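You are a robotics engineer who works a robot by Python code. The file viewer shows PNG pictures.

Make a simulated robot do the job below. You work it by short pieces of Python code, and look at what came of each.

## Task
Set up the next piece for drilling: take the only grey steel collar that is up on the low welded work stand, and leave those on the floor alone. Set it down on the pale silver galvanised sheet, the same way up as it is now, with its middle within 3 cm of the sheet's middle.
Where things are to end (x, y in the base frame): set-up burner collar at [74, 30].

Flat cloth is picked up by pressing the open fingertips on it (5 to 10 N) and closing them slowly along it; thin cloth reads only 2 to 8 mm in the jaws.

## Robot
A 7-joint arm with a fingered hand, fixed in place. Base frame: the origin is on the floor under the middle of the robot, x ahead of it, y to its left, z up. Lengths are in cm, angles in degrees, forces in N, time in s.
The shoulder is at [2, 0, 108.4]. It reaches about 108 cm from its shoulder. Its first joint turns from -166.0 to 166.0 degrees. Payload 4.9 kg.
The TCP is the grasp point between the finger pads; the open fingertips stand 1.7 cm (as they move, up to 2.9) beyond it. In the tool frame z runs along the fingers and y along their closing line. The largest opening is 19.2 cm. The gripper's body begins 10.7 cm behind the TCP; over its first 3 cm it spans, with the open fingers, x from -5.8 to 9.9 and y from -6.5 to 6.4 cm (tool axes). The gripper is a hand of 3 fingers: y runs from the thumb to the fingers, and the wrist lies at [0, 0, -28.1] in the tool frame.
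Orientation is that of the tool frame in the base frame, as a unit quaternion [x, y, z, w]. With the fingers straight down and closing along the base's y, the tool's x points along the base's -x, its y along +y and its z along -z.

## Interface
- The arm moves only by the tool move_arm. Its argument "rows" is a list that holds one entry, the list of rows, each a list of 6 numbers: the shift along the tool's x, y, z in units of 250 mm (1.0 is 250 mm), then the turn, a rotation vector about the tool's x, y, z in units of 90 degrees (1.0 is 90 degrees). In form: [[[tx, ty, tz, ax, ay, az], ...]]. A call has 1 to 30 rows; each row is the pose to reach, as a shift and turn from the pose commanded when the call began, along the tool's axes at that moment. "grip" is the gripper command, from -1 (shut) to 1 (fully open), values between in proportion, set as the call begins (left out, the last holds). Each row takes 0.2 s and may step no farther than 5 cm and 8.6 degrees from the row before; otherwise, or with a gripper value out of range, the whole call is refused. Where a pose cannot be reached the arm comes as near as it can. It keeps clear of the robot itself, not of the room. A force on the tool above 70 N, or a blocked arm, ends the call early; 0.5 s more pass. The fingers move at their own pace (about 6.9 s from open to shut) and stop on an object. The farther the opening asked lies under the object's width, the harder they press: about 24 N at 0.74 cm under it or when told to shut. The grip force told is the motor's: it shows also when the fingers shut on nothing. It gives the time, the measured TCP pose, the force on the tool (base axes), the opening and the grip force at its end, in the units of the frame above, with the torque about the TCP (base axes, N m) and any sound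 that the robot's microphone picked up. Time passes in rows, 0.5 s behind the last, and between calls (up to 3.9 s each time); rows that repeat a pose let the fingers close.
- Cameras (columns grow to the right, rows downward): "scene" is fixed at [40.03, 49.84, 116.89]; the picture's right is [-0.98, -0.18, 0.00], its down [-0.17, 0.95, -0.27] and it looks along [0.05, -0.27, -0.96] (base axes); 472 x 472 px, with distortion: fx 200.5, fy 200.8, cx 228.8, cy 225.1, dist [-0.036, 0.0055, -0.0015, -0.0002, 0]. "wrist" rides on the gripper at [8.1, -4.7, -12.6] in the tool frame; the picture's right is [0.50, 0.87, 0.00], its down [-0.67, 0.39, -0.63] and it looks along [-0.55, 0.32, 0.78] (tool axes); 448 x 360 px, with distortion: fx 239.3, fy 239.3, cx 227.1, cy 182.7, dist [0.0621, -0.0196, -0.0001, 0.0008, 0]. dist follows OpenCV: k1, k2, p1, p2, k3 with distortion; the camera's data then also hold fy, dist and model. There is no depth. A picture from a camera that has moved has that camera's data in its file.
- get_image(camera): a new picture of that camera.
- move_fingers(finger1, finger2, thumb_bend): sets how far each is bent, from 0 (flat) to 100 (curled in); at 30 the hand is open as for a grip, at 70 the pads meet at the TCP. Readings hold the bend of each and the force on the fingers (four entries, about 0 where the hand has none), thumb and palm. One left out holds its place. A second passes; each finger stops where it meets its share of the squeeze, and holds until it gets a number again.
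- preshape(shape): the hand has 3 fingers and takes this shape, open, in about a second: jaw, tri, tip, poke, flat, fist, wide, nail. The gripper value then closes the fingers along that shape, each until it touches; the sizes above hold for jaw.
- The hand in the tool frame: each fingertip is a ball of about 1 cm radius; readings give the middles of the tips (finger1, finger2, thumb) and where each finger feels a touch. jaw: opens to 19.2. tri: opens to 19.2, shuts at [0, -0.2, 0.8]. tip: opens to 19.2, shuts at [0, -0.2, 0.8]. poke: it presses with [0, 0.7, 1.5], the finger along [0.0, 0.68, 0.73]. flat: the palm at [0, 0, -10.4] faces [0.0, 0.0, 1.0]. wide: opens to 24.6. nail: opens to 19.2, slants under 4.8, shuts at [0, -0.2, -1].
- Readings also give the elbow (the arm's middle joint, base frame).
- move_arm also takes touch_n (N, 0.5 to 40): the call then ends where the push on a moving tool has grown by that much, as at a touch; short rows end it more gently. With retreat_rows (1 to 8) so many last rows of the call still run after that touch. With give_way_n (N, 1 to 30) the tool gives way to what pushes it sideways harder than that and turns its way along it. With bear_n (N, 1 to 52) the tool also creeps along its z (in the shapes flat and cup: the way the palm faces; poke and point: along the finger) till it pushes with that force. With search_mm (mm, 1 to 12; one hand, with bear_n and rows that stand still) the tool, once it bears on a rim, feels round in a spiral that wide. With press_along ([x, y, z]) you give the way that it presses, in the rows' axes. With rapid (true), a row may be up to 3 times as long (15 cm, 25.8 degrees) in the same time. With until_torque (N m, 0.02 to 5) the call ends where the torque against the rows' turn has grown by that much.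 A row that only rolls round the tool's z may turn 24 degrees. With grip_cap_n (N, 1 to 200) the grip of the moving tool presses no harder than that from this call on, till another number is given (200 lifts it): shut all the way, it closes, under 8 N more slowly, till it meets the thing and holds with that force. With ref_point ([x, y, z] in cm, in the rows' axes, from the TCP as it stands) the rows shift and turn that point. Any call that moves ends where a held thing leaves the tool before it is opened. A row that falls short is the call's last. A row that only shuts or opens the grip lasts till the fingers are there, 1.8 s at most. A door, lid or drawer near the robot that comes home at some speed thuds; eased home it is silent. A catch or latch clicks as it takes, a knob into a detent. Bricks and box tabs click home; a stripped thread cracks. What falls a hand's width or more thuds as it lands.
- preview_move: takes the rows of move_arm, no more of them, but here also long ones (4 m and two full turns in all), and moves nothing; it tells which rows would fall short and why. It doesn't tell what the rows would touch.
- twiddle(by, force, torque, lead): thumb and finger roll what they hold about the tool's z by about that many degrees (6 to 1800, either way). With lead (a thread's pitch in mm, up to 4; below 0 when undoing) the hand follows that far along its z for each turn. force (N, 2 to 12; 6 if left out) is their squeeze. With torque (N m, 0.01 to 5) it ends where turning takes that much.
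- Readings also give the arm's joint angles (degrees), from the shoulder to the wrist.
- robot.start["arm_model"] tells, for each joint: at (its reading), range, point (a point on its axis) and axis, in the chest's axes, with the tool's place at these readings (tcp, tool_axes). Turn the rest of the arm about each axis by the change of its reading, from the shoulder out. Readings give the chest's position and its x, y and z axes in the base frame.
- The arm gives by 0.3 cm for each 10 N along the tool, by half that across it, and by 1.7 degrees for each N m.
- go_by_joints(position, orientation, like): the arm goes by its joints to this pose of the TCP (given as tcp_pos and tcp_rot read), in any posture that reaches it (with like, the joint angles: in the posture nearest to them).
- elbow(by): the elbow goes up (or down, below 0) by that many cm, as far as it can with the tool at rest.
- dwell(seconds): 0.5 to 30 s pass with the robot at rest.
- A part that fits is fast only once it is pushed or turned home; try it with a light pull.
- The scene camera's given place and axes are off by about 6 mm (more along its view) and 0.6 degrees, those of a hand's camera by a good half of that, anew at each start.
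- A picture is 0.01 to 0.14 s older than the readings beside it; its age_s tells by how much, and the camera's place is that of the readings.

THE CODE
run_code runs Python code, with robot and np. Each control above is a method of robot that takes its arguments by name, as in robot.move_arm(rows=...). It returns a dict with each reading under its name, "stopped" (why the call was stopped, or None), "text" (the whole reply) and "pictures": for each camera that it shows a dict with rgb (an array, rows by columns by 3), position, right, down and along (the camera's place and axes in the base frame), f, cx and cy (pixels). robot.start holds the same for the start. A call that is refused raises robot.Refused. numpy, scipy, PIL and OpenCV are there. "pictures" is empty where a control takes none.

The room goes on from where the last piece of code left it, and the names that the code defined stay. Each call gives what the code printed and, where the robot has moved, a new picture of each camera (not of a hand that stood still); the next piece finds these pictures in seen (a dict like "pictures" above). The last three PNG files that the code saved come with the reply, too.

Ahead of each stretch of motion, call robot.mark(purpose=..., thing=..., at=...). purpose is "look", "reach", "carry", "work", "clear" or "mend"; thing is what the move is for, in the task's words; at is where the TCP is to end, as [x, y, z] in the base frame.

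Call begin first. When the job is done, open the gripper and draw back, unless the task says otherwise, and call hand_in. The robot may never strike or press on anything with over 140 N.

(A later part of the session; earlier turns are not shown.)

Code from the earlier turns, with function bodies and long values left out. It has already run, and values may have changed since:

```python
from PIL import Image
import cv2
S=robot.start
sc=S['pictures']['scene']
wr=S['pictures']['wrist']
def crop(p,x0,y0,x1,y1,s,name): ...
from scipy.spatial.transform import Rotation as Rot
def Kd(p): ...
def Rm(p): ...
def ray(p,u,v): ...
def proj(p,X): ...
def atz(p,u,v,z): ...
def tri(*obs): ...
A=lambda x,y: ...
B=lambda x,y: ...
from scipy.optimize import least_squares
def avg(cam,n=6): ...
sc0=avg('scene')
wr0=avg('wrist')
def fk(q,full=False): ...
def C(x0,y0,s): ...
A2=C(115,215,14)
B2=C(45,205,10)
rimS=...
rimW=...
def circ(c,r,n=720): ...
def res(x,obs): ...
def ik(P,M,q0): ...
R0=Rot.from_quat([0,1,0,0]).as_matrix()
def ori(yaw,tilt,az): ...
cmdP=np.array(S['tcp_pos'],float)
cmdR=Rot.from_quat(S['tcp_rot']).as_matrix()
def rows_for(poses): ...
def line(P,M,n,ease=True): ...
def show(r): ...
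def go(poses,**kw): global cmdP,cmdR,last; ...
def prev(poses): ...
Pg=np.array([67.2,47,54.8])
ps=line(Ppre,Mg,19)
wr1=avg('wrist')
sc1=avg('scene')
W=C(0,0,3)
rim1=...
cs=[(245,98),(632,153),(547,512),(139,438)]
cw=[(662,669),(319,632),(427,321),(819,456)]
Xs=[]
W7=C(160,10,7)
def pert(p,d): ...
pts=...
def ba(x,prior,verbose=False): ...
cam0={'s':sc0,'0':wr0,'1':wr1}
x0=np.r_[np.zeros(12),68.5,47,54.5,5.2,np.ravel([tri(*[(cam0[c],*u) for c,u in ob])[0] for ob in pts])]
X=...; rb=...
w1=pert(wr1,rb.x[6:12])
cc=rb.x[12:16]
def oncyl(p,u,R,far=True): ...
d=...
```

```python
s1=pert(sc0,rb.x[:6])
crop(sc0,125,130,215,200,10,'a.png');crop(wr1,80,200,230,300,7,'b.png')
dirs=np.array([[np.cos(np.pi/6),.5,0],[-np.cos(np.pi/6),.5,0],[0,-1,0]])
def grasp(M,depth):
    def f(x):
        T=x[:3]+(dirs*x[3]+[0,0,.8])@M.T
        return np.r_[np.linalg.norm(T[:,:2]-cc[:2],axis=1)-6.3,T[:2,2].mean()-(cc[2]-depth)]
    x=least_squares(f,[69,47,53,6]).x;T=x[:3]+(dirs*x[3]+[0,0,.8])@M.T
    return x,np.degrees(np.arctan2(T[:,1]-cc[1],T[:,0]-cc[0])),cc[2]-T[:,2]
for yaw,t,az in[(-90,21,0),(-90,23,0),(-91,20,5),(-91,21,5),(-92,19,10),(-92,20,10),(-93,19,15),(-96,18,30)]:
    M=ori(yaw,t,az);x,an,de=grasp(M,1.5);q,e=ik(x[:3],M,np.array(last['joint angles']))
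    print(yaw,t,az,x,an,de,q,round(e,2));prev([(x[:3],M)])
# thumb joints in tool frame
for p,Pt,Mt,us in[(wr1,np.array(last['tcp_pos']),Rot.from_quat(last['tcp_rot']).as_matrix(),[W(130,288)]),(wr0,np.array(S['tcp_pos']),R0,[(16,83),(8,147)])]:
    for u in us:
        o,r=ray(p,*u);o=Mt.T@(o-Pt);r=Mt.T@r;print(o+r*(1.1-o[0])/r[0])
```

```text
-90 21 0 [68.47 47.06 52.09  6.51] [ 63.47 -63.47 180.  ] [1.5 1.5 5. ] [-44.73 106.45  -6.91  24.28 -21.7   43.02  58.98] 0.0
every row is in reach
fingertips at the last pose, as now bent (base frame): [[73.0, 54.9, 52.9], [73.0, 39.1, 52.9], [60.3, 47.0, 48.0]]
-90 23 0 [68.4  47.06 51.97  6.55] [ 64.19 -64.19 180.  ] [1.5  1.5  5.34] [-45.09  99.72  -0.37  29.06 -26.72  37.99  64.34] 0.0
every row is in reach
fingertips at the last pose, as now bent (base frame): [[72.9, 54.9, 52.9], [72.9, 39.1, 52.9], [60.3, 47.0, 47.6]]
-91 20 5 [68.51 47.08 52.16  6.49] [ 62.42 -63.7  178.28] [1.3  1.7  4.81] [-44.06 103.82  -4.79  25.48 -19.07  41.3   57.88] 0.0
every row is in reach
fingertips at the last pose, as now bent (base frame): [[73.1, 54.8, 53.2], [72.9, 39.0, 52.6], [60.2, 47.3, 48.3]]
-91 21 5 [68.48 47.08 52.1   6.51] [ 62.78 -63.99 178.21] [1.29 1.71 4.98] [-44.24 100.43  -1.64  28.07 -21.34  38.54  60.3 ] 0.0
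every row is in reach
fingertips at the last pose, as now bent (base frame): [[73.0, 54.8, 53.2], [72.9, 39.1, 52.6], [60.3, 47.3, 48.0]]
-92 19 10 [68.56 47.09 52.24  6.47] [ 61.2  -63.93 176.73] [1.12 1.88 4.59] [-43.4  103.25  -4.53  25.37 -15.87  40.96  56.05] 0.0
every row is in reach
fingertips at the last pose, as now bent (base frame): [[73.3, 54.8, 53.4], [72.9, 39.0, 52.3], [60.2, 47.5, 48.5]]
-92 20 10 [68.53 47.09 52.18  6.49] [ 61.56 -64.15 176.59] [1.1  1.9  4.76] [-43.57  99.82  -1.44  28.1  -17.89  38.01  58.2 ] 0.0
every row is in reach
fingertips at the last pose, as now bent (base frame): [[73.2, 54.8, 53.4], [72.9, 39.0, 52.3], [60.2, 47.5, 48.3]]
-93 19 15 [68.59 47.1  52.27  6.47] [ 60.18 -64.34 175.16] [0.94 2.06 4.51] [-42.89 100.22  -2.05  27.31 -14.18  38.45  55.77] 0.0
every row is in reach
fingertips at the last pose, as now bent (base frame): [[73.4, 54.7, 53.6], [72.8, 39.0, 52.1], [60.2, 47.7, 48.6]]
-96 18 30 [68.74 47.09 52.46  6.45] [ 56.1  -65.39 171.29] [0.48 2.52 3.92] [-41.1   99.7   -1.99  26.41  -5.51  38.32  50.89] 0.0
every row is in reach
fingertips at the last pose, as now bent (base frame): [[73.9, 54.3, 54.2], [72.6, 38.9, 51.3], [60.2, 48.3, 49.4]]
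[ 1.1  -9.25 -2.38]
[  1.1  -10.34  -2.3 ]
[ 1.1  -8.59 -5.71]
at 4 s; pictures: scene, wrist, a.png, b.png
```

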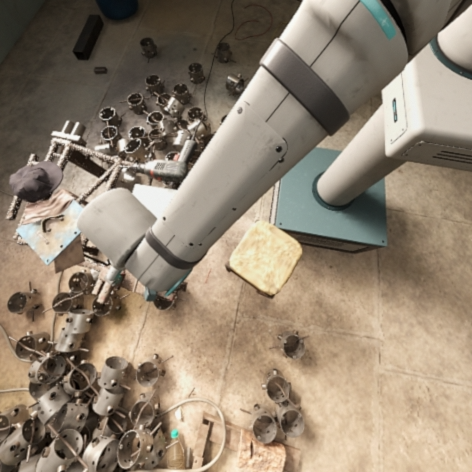

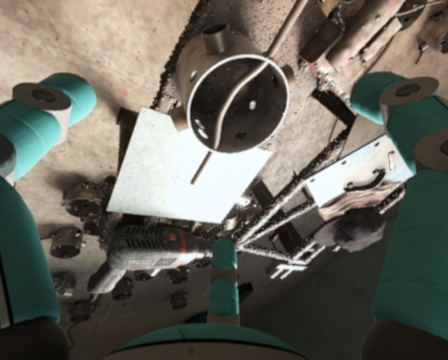

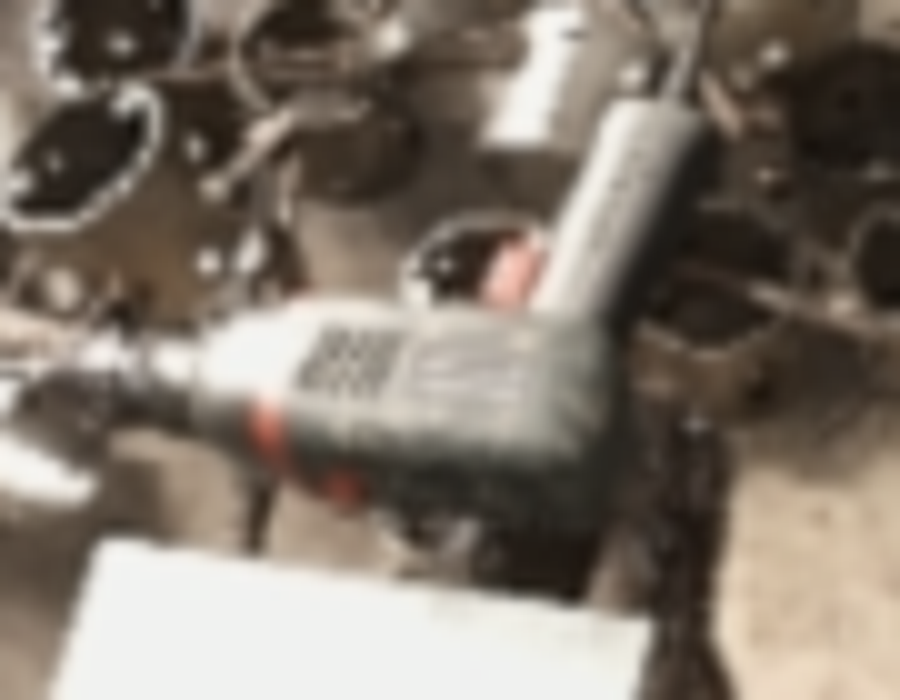

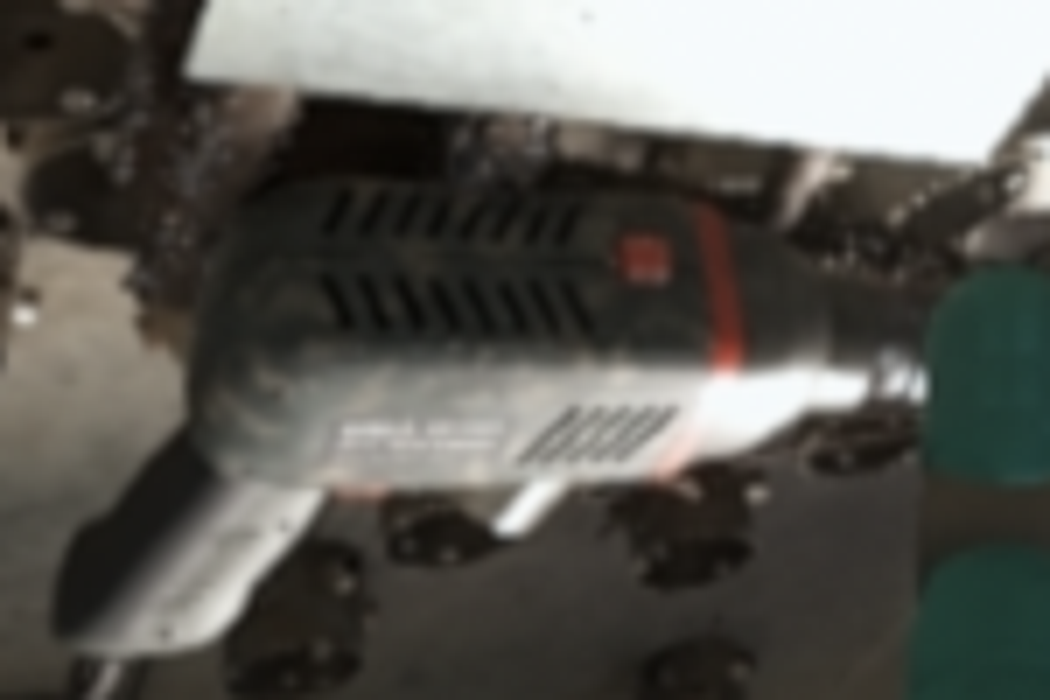

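```python
print('drill button',tri((s1,*C(125,130,10)(342,487)),(w1,*C(80,200,7)(643,257))))
print('drill top',tri((s1,*C(125,130,10)(352,362)),(w1,*C(80,200,7)(595,435))))
Mg=ori(-91.5,20,7);x,an,de=grasp(Mg,1.7);Pg=x[:3];print(x,an,de)
P0=cmdP.copy();P1=Pg+[-0.6,0,5.5];rv=Rot.from_matrix(cmdR.T@Mg).as_rotvec();ps=[]
for i in range(1,12):
    s=(1-np.cos(np.pi*i/11))/2
    ps.append(((1-s)**2*P0+2*s*(1-s)*P1+s*s*Pg,cmdR@Rot.from_rotvec(min(1,s*1.4)*rv).as_matrix()))
prev(ps)
robot.mark(purpose="reach",thing="grey steel collar on the work stand",at=[float(v) for v in Pg])
go(ps,grip=0.5)
wr2=avg('wrist');crop(wr2,0,0,448,360,3,'a.png')
im=cv2.cvtColor(np.array(Image.open('a.png')),cv2.COLOR_RGB2BGR)
for u in proj(pert(wr2,rb.x[6:12]),circ(cc,cc[3],60)):cv2.circle(im,(int(u[0]*3+1),int(u[1]*3+1)),2,(0,0,255),-1)
cv2.imwrite('a.png',im)
```

```text
drill button (array([74.29, 17.2 , 48.01]), [np.float64(0.12146727877846519), np.float64(0.12146727877846106)])
drill top (array([73.85, 13.67, 51.31]), [np.float64(0.02383069041623794), np.float64(0.02383069041625269)])
[68.52 47.09 51.96  6.49] [ 62.   -63.98 177.49] [1.42 1.98 4.99]
every row is in reach
fingertips at the last pose, as now bent (base frame): [[73.2, 54.8, 53.1], [72.9, 39.0, 52.3], [60.2, 47.4, 48.1]]
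stopped None
time_s 6.9
tcp_pos [68.52, 46.96, 51.85]
tcp_rot [0.704, 0.689, 0.138, 0.105]
contact_force [0.4, 0.3, -0.1]
ft_torque [0.01, 0.01, 0.02]
grip_width 14.1
gripper_force 0.0
bend [40.0, 40.0, 41.0]
finger forces [0.1, 0.0, 0.1, 0.0, 0.0, 0.0]
fingertips [[7.05, 4.13, 0.75], [-7.12, 4.15, 0.82], [-0.06, -8.22, 0.73]]
joint angles [-43.9, 102.3, -1.7, 24.2, -18.5, 40.5, 57.8]
{"joints allow a turn about the tool's z of": [110.0, -230.0]}
at 7 s; pictures: scene, wrist, a.png
```

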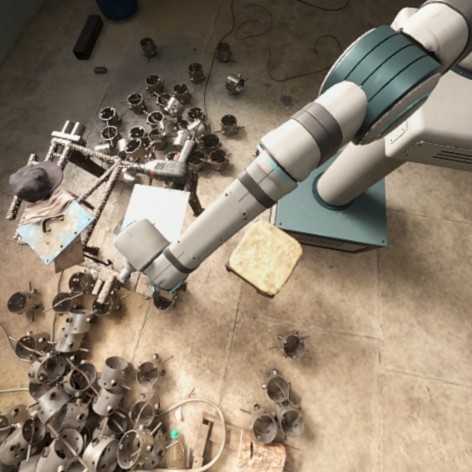

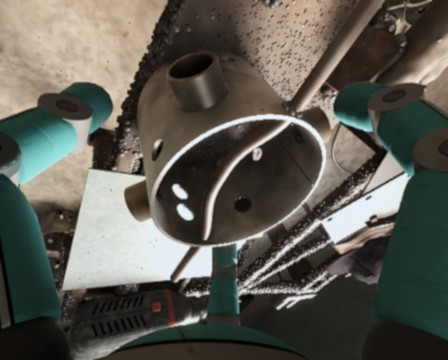

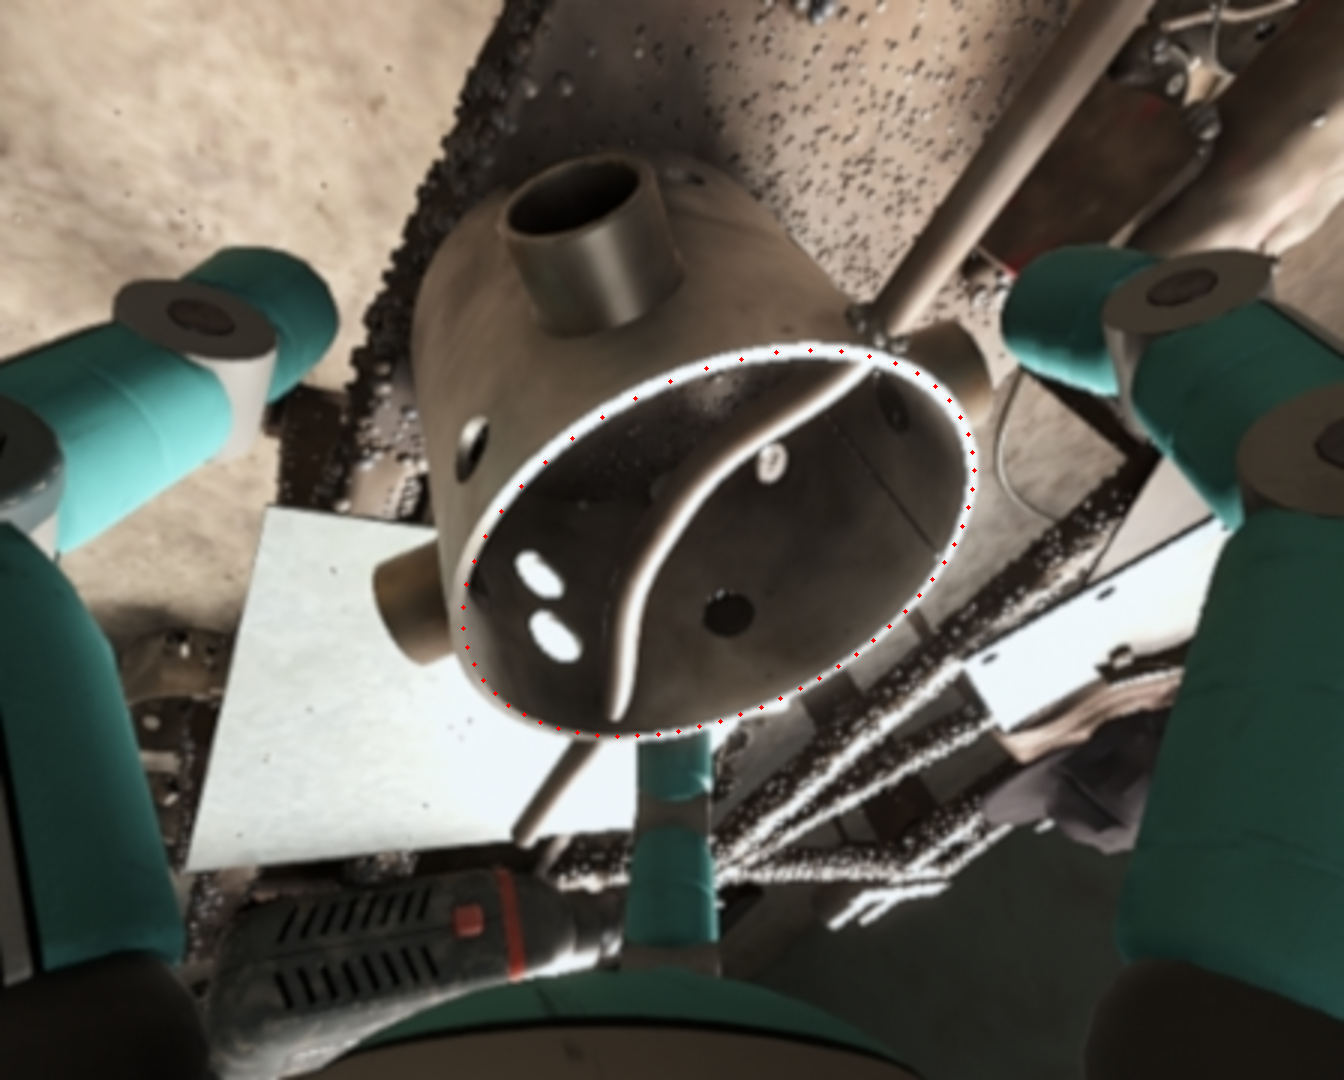

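```python
go([(cmdP,cmdR)],grip=-1)
wr3=avg('wrist')
def over(p,pts,name):
    crop(p,0,0,448,360,3,name);im=cv2.imread(name)
    for u in proj(pert(p,rb.x[6:12]),pts):cv2.circle(im,(int(u[0]*3+1),int(u[1]*3+1)),2,(0,0,255),-1)
    cv2.imwrite(name,im)
over(wr3,circ(cc,cc[3],60),'a.png')
```

```text
stopped None
time_s 9.9
tcp_pos [68.54, 46.91, 51.89]
tcp_rot [0.705, 0.688, 0.134, 0.103]
contact_force [-0.9, 0.2, -0.2]
ft_torque [0.02, 0.26, -0.04]
grip_width 10.27
gripper_force 24.1
bend [48.0, 48.0, 49.0]
finger forces [19.5, 21.1, 0.1, 0.0, 19.8, 0.0]
fingertips [[5.45, 3.08, 0.76], [-5.5, 3.1, 0.83], [-0.06, -5.84, 0.69]]
joint angles [-43.8, 103.3, -2.7, 23.4, -17.6, 41.4, 57.0]
{'mean force': [-0.08, 0.44, 0.03], 'touch': [[4.9, 2.88, 0.73], [-4.93, 3.01, 0.74], [-0.14, -5.31, 0.9]], "joints allow a turn about the tool's z of": [110.0, -230.0]}
at 10 s; pictures: scene, wrist, a.png
```

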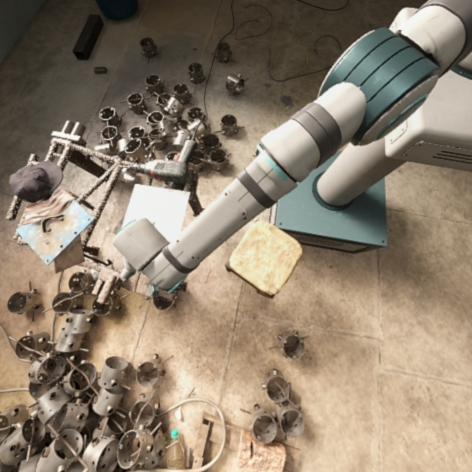

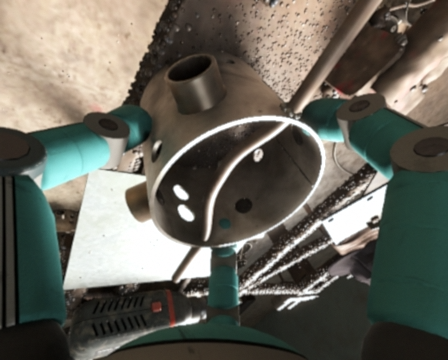

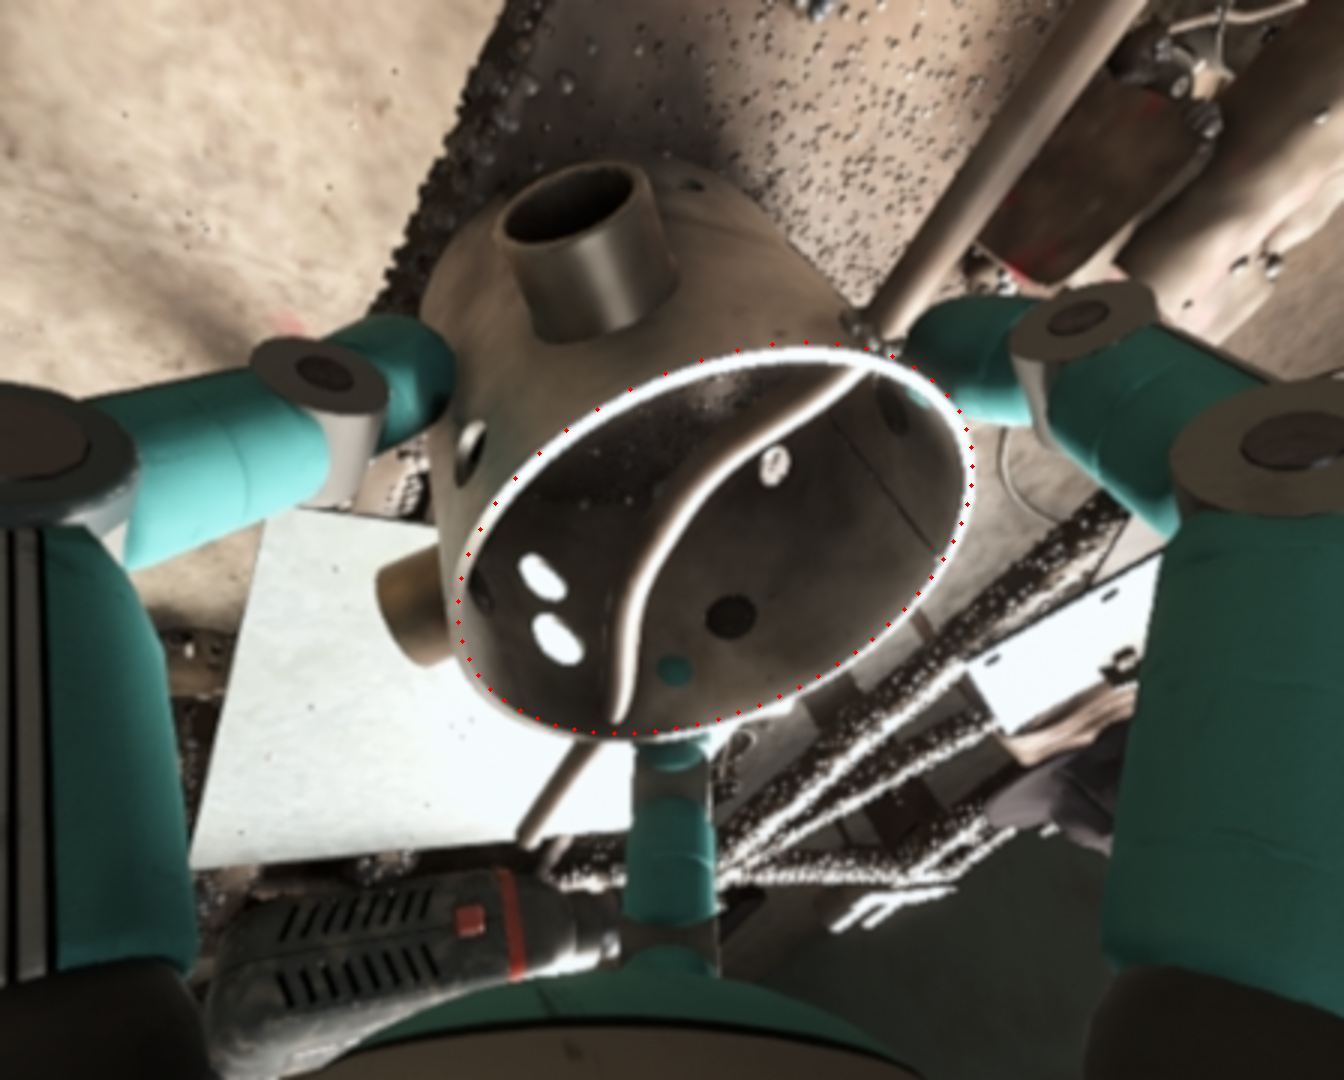

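```python
Pp=Pg+np.array([73.6-cc[0],29.9-cc[1],0])
robot.mark(purpose="carry",thing="grey steel collar onto the galvanised sheet",at=[float(v) for v in Pp])
b=[Pg,Pg+[0,0,6.5],Pg+[0,0,6.5],Pp+[0,0,6.5],Pp+[0,0,2.0]]
from math import comb
ps=[]
for i in range(1,17):
    s=(1-np.cos(np.pi*i/16))/2
    ps.append((sum(comb(4,k)*s**k*(1-s)**(4-k)*b[k] for k in range(5)),Mg))
print(np.array([p-Pg for p,_ in ps]));prev(ps)
go(ps)
wr4=avg('wrist');over(wr4,circ(cc[:3]+np.array(last['tcp_pos'])-[68.54,46.91,51.89],cc[3],60),'a.png')
```

```text
[[  0.    -0.     0.25]
 [  0.    -0.     0.93]
 [  0.01  -0.04   1.93]
 [  0.05  -0.19   3.05]
 [  0.17  -0.63   4.11]
 [  0.42  -1.55   4.97]
 [  0.84  -3.12   5.55]
 [  1.44  -5.36   5.81]
 [  2.17  -8.08   5.76]
 [  2.94 -10.92   5.41]
 [  3.62 -13.46   4.84]
 [  4.13 -15.36   4.11]
 [  4.44 -16.51   3.34]
 [  4.58 -17.02   2.65]
 [  4.61 -17.15   2.17]
 [  4.62 -17.16   2.  ]]
every row is in reach
fingertips at the last pose, as now bent (base frame): [[76.4, 35.3, 54.6], [76.2, 24.3, 53.9], [67.9, 30.1, 51.3]]
stopped None
time_s 13.5
tcp_pos [73.11, 29.86, 53.86]
tcp_rot [0.705, 0.688, 0.138, 0.106]
contact_force [-0.8, -0.2, -5.0]
ft_torque [-0.01, 0.04, 0.01]
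grip_width 10.21
gripper_force 24.2
bend [48.0, 47.0, 50.0]
finger forces [20.4, 24.6, 0.0, 0.1, 17.8, 0.1]
fingertips [[5.37, 3.13, 0.79], [-5.61, 3.1, 0.77], [-0.06, -5.84, 0.69]]
joint angles [-30.4, 76.0, 15.6, 48.0, -20.1, 23.3, 49.0]
{'touch': [[4.79, 2.86, 0.77], [-4.96, 2.92, 0.74], [-0.18, -5.2, 0.87]], "joints allow a turn about the tool's z of": [120.0, -220.0]}
at 13 s; pictures: scene, wrist, a.png
```

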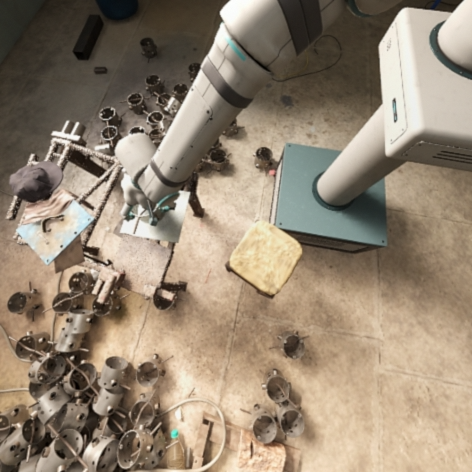

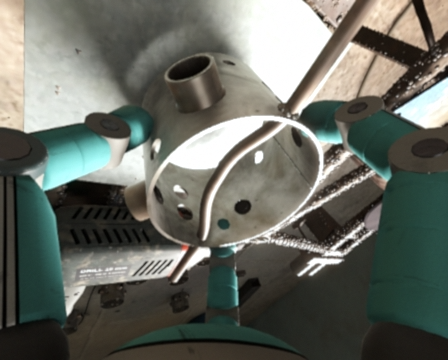

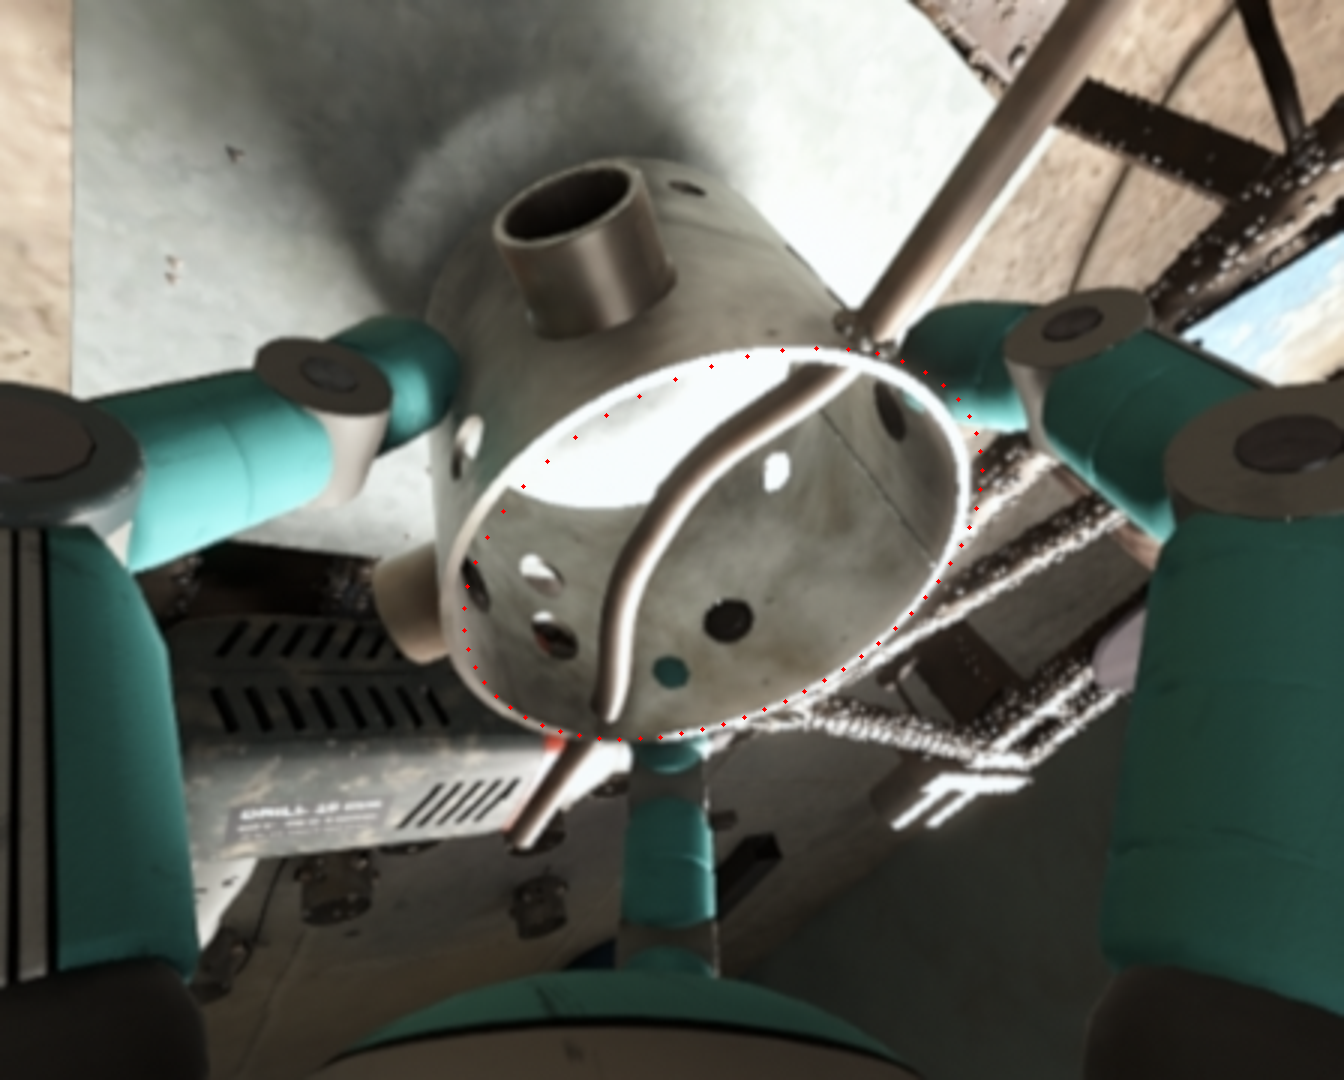

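```python
ps=[(Pp+[0,0,dz],Mg) for dz in(1.55,1.1,.7,.45,.25,.1,-.05,-.2,-.35,-.5)]
go(ps,touch_n=4)
wr5=avg('wrist');over(wr5,circ([73.6,29.9,cc[2]],cc[3],60),'a.png')
```

```text
stopped stopped in row 7: the force on the tool changed by as much as was asked; the commanded pose now lies on the row's line, as far along as the tool got
time_s 15.4
tcp_pos [73.2, 29.83, 52.34]
tcp_rot [0.704, 0.689, 0.137, 0.106]
contact_force [0.7, -0.2, -4.4]
ft_torque [0.02, 0.09, 0.0]
grip_width 10.2
gripper_force 24.0
bend [48.0, 47.0, 50.0]
finger forces [20.8, 24.4, 0.1, 0.1, 16.8, 0.1]
fingertips [[5.39, 3.04, 0.8], [-5.61, 3.1, 0.77], [-0.02, -5.69, 0.66]]
joint angles [-30.4, 79.0, 14.7, 45.7, -19.8, 23.6, 48.7]
{'touch': [[4.87, 3.0, 0.73], [-5.0, 2.85, 0.69], [-0.2, -5.08, 0.88]], "joints allow a turn about the tool's z of": [120.0, -220.0], 'stopped in row 7': "the force on the tool changed by as much as was asked; the commanded pose now lies on the row's line, as far along as the tool got"}
at 15 s; pictures: scene, wrist, a.png
```

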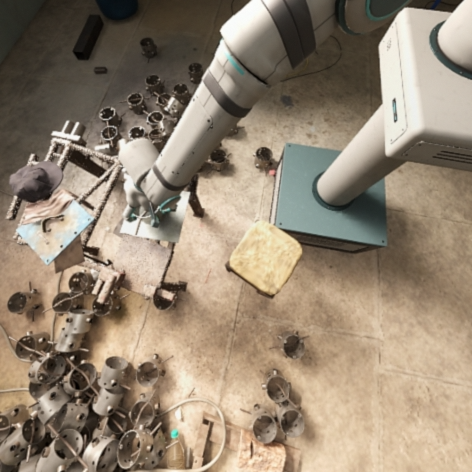

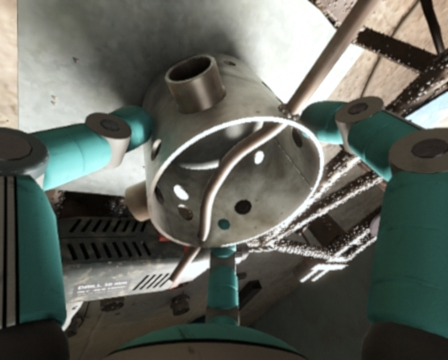

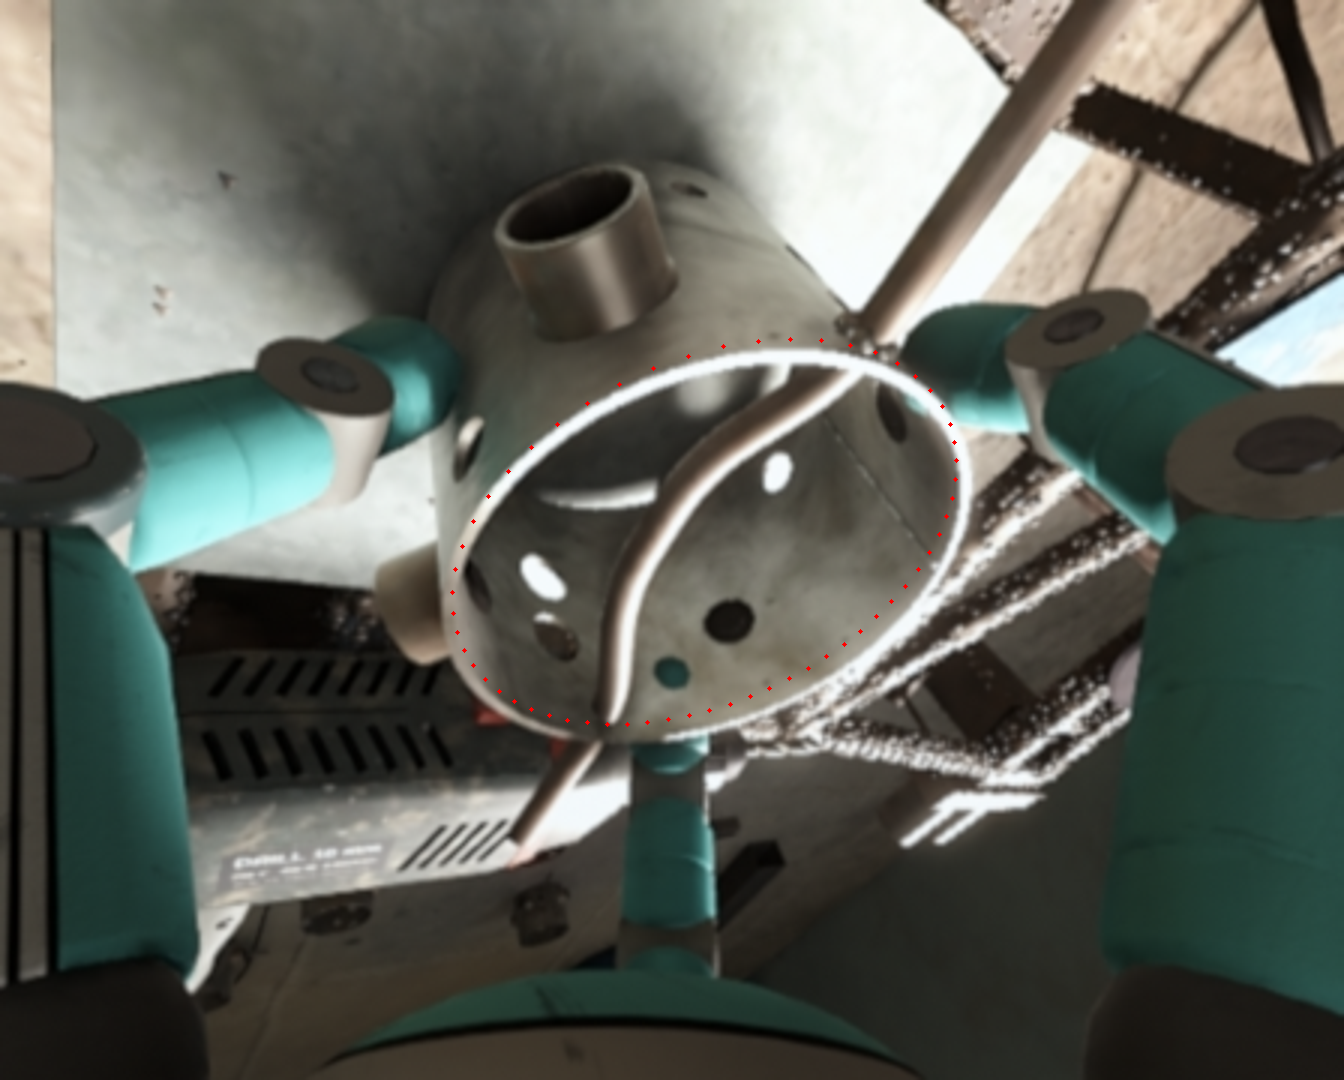

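```python
w2=pert(wr2,rb.x[6:12]);w5=pert(wr5,rb.x[6:12])
F2=[((771,463),5.1,1),((728,615),5.1,1),((540,574),5.1,1),((555,636),5.1,1),((577,197),6.75,0),((472,448),5.3,0),((688,178),5.3,0)]
F5=[(777,471),(729,621),(544,577),(557,638),(571,207),(468,449),(690,190)]
XF=np.array([oncyl(w2,W(*u),R,bool(f))[0] for u,R,f in F2])-cc[:3];print(XF)
def pf(x,p,F): return (proj(p,Rot.from_rotvec(x[3:],degrees=True).apply(XF)+x[:3])-[W(*u) for u in F]).ravel()
r=least_squares(pf,[73.6,30,54,0,0,0],args=(w5,F5));print(r.x,r.fun)
bot=Rot.from_rotvec(r.x[3:],degrees=True).apply(circ([0,0,-8.8],5.3,9))+r.x[:3];print(bot)
```

```text
[[ 5.04 -0.76 -6.72]
 [ 3.53 -3.68 -2.91]
 [-1.23 -4.95 -4.93]
 [-1.27 -4.94 -2.72]
 [-4.8   4.75 -3.19]
 [-5.27  0.54 -1.98]
 [-1.38  5.12 -7.04]]
[73.69 29.78 54.32  0.11 -2.31  0.65] [-0.07  0.1   0.24  0.05  0.12 -0.04 -0.35 -0.12 -0.07 -0.04  0.17  0.1
 -0.05 -0.04]
[[79.34 29.86 45.74]
 [77.75 33.59 45.68]
 [73.99 35.1  45.53]
 [70.26 33.5  45.38]
 [68.75 29.74 45.31]
 [70.34 26.01 45.37]
 [74.11 24.5  45.51]
 [77.83 26.09 45.67]
 [79.34 29.86 45.74]]
at 15 s; pictures: none, as the robot has not moved
```

```python
piv=np.array([68.75,29.74,45.31]);ps=[]
for s in(.4,.8,1):
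    Rr=Rot.from_rotvec([0,1.9*s,0],degrees=True).as_matrix();ps.append((piv+Rr@(cmdP-piv)+[0,0,-.15*s],Rr@cmdR))
go(ps)
wr6=avg('wrist');over(wr6,circ([74,29.8,cc[2]+.1],cc[3],60),'a.png')
```

```text
stopped None
time_s 16.1
tcp_pos [73.35, 29.85, 52.24]
tcp_rot [0.706, 0.69, 0.128, 0.094]
contact_force [-0.4, 1.1, -3.3]
ft_torque [-0.02, 0.26, -0.04]
grip_width 10.2
gripper_force 24.0
bend [48.0, 47.0, 50.0]
finger forces [21.4, 23.9, 0.1, 0.0, 17.4, 0.0]
fingertips [[5.39, 3.04, 0.8], [-5.61, 3.1, 0.77], [-0.02, -5.69, 0.66]]
joint angles [-30.1, 81.8, 12.0, 43.3, -15.1, 26.8, 44.0]
{'touch': [[4.74, 2.97, 0.73], [-5.0, 3.05, 0.72], [-0.22, -5.07, 0.9]], "joints allow a turn about the tool's z of": [130.0, -210.0]}
at 16 s; pictures: scene, wrist, a.png
```

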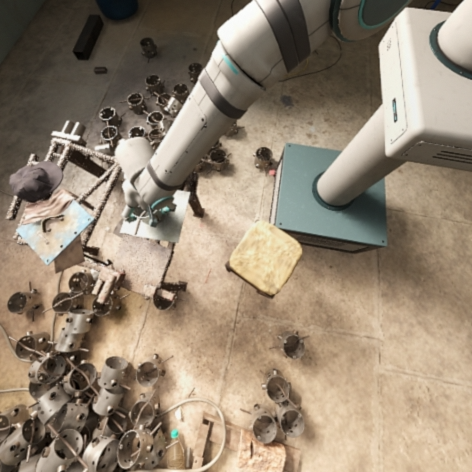

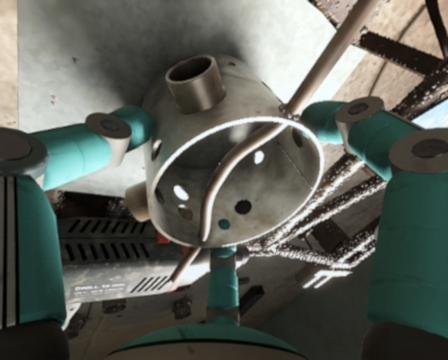

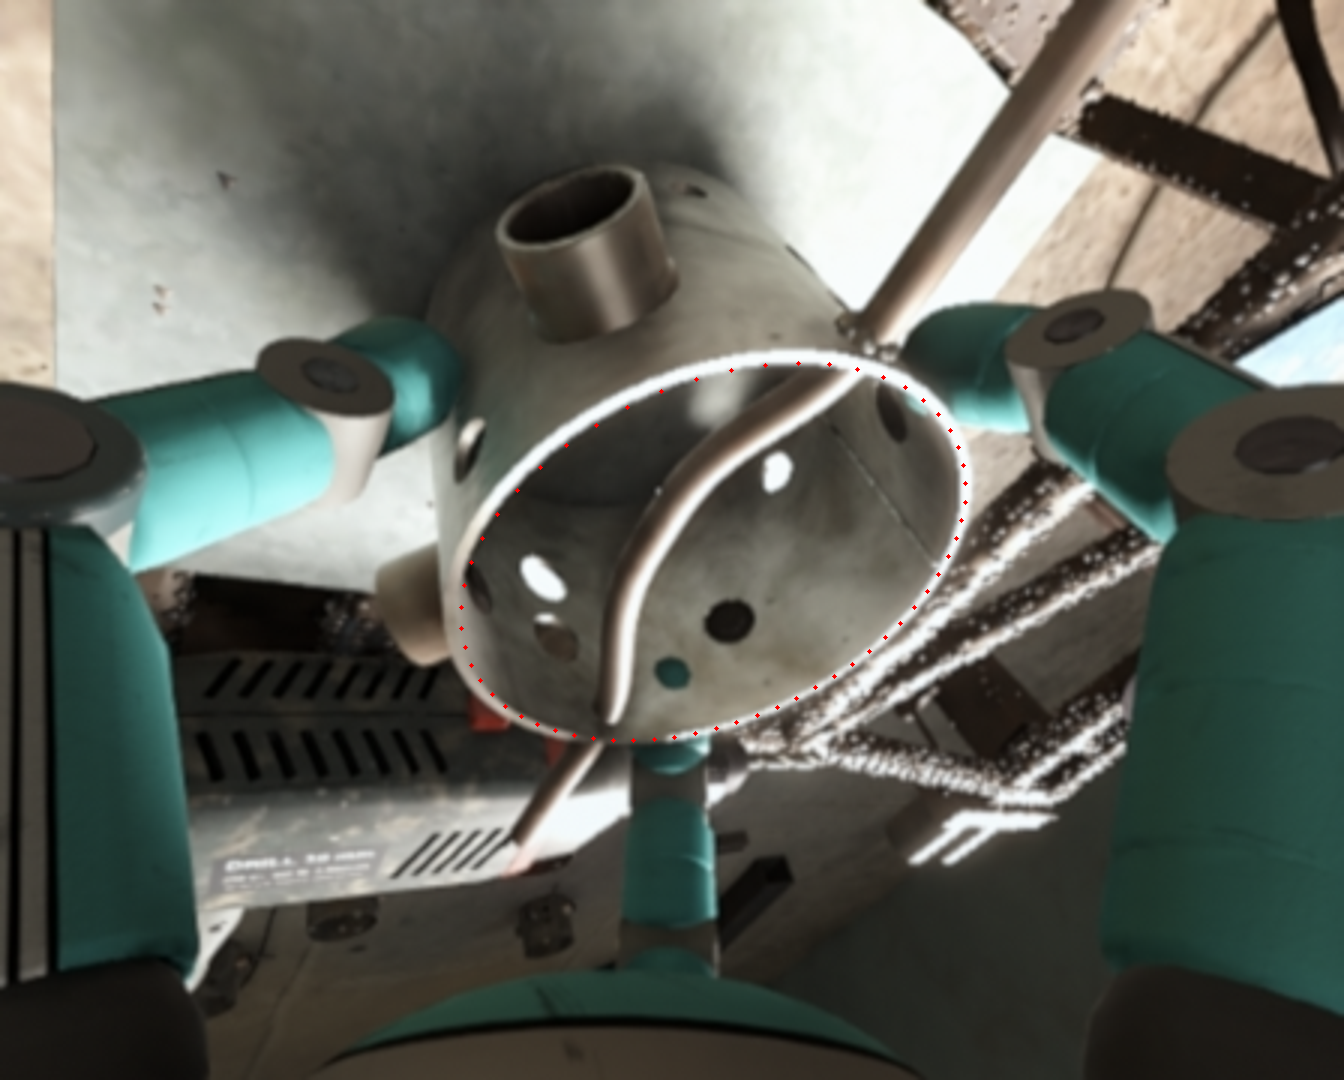

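```python
Pe=np.array([66.,35.,69.])
robot.mark(purpose="clear",thing="grey steel collar on the galvanised sheet",at=[float(v) for v in Pe])
go([(cmdP,cmdR)],grip=0.55)
if last['grip_width']>13.5 and max(last['finger forces'])<1:
    P0=cmdP.copy();P1=P0+[-0.8,0,11];ps=[]
    for i in range(1,12):
        s=(1-np.cos(np.pi*i/11))/2
        ps.append(((1-s)**2*P0+2*s*(1-s)*P1+s*s*Pe,cmdR.copy()))
    go(ps,grip=1)
wr7=avg('wrist');sc7=avg('scene')
over(wr7,np.r_[circ([74,29.8,cc[2]+.1],cc[3],60),X[:4]],'a.png');crop(sc7,40,130,260,350,4,'b.png')
```

```text
stopped None
time_s 18.0
tcp_pos [73.43, 29.85, 52.04]
tcp_rot [0.706, 0.69, 0.128, 0.094]
contact_force [0.6, -0.3, -0.1]
ft_torque [-0.03, 0.0, 0.03]
grip_width 14.95
gripper_force 0.0
bend [39.0, 39.0, 39.0]
finger forces [0.0, 0.0, 0.1, 0.1, 0.0, 0.0]
fingertips [[7.22, 4.25, 0.78], [-7.35, 4.31, 0.85], [-0.09, -8.4, 0.7]]
joint angles [-30.0, 82.1, 11.9, 43.0, -15.1, 26.8, 43.9]
{'mean force': [-0.19, -0.09, 0.23], "joints allow a turn about the tool's z of": [130.0, -210.0]}
stopped None
time_s 20.5
tcp_pos [65.95, 35.05, 68.95]
tcp_rot [0.707, 0.689, 0.128, 0.095]
contact_force [-0.1, 0.0, 0.1]
ft_torque [-0.02, -0.01, -0.02]
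grip_width 19.11
gripper_force 0.0
bend [30.0, 30.0, 29.0]
finger forces [0.0, 0.0, 0.0, 0.0, 0.0, 0.0]
fingertips [[9.19, 5.29, 0.82], [-9.11, 5.27, 0.77], [0.06, -10.65, 0.69]]
joint angles [-37.1, 48.2, 21.3, 69.0, -19.9, 26.8, 55.1]
{"joints allow a turn about the tool's z of": [120.0, -230.0]}
at 21 s; pictures: scene, wrist, a.png, b.png
```

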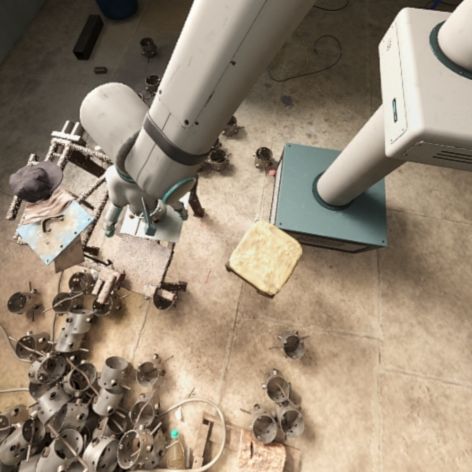

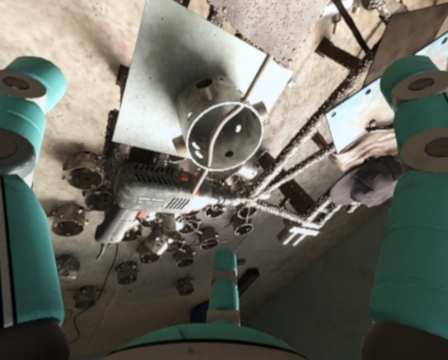

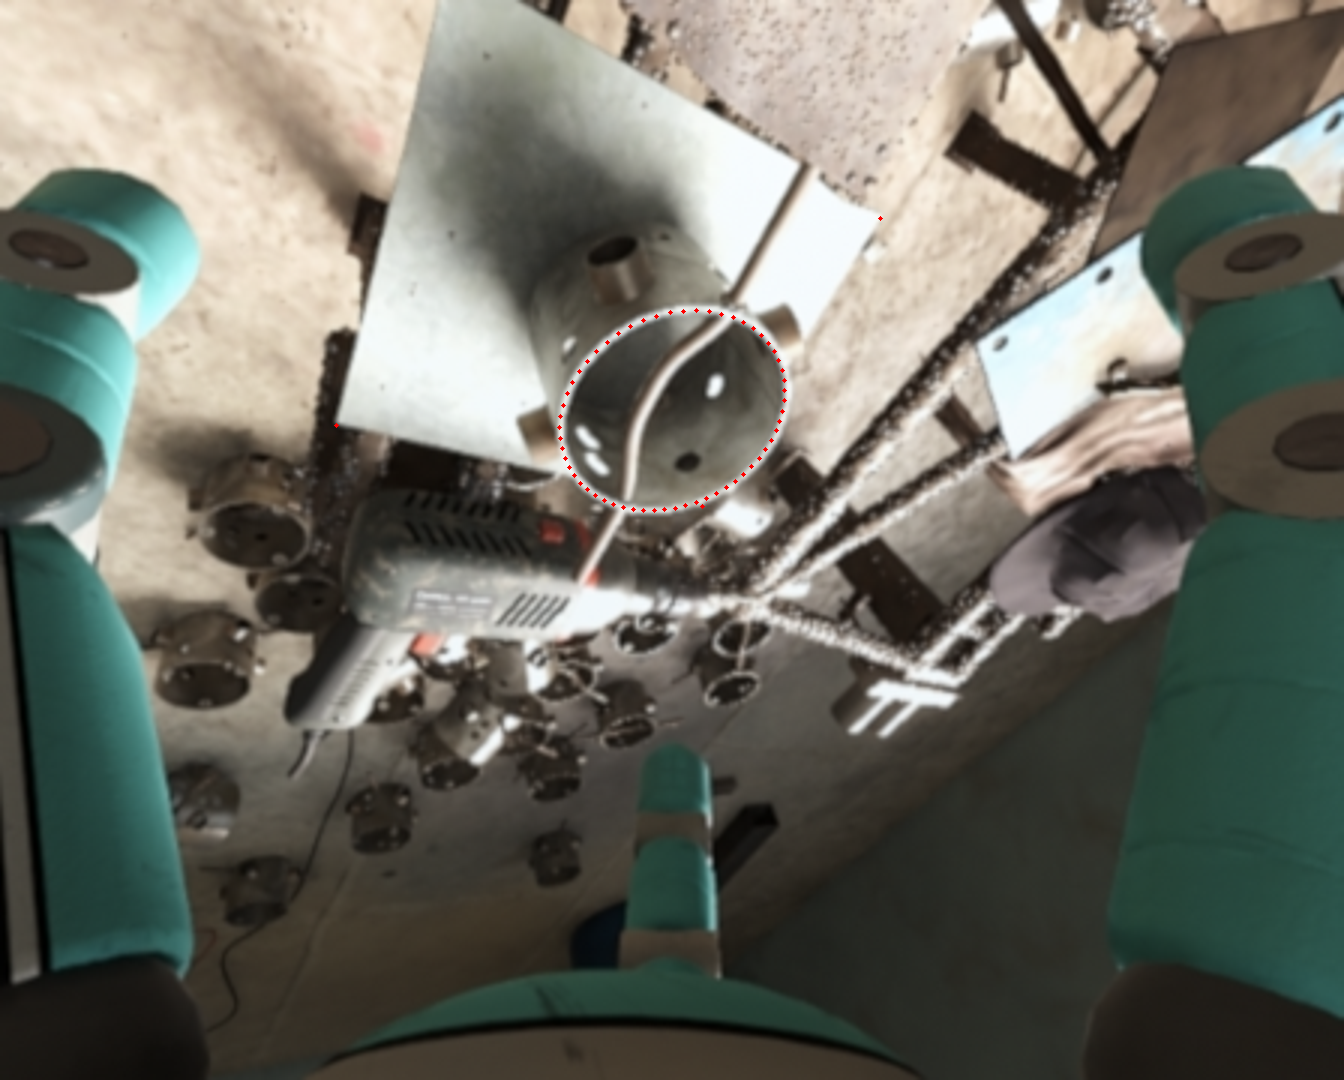

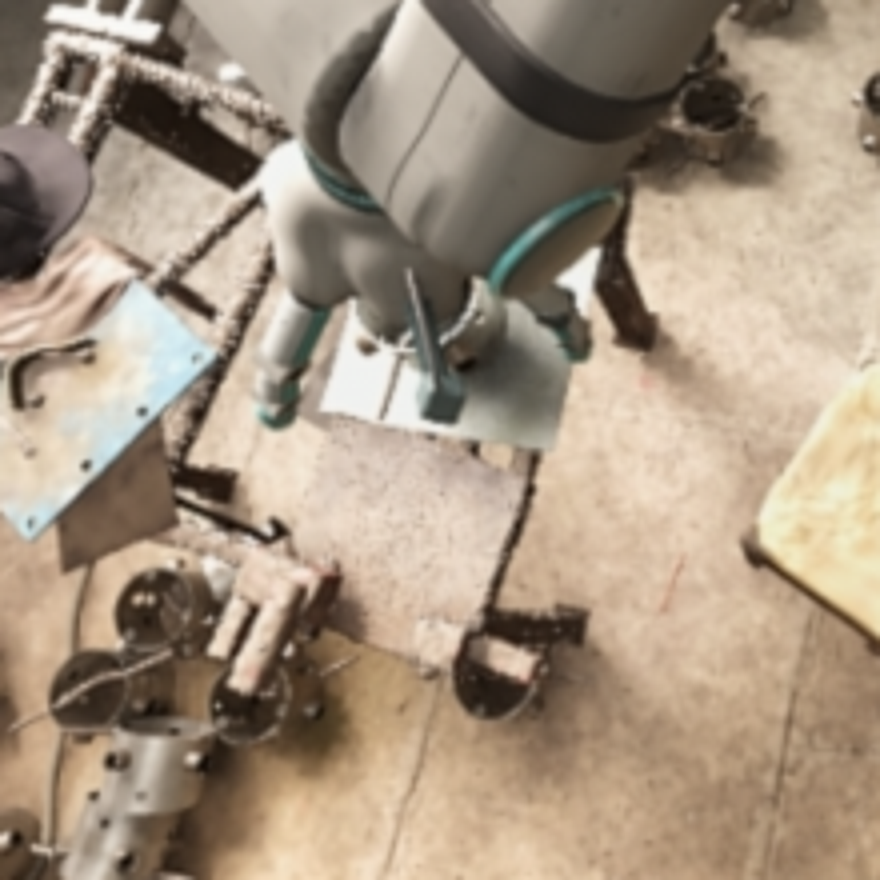

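Request:
hand_in()

```text
Handed in.
```

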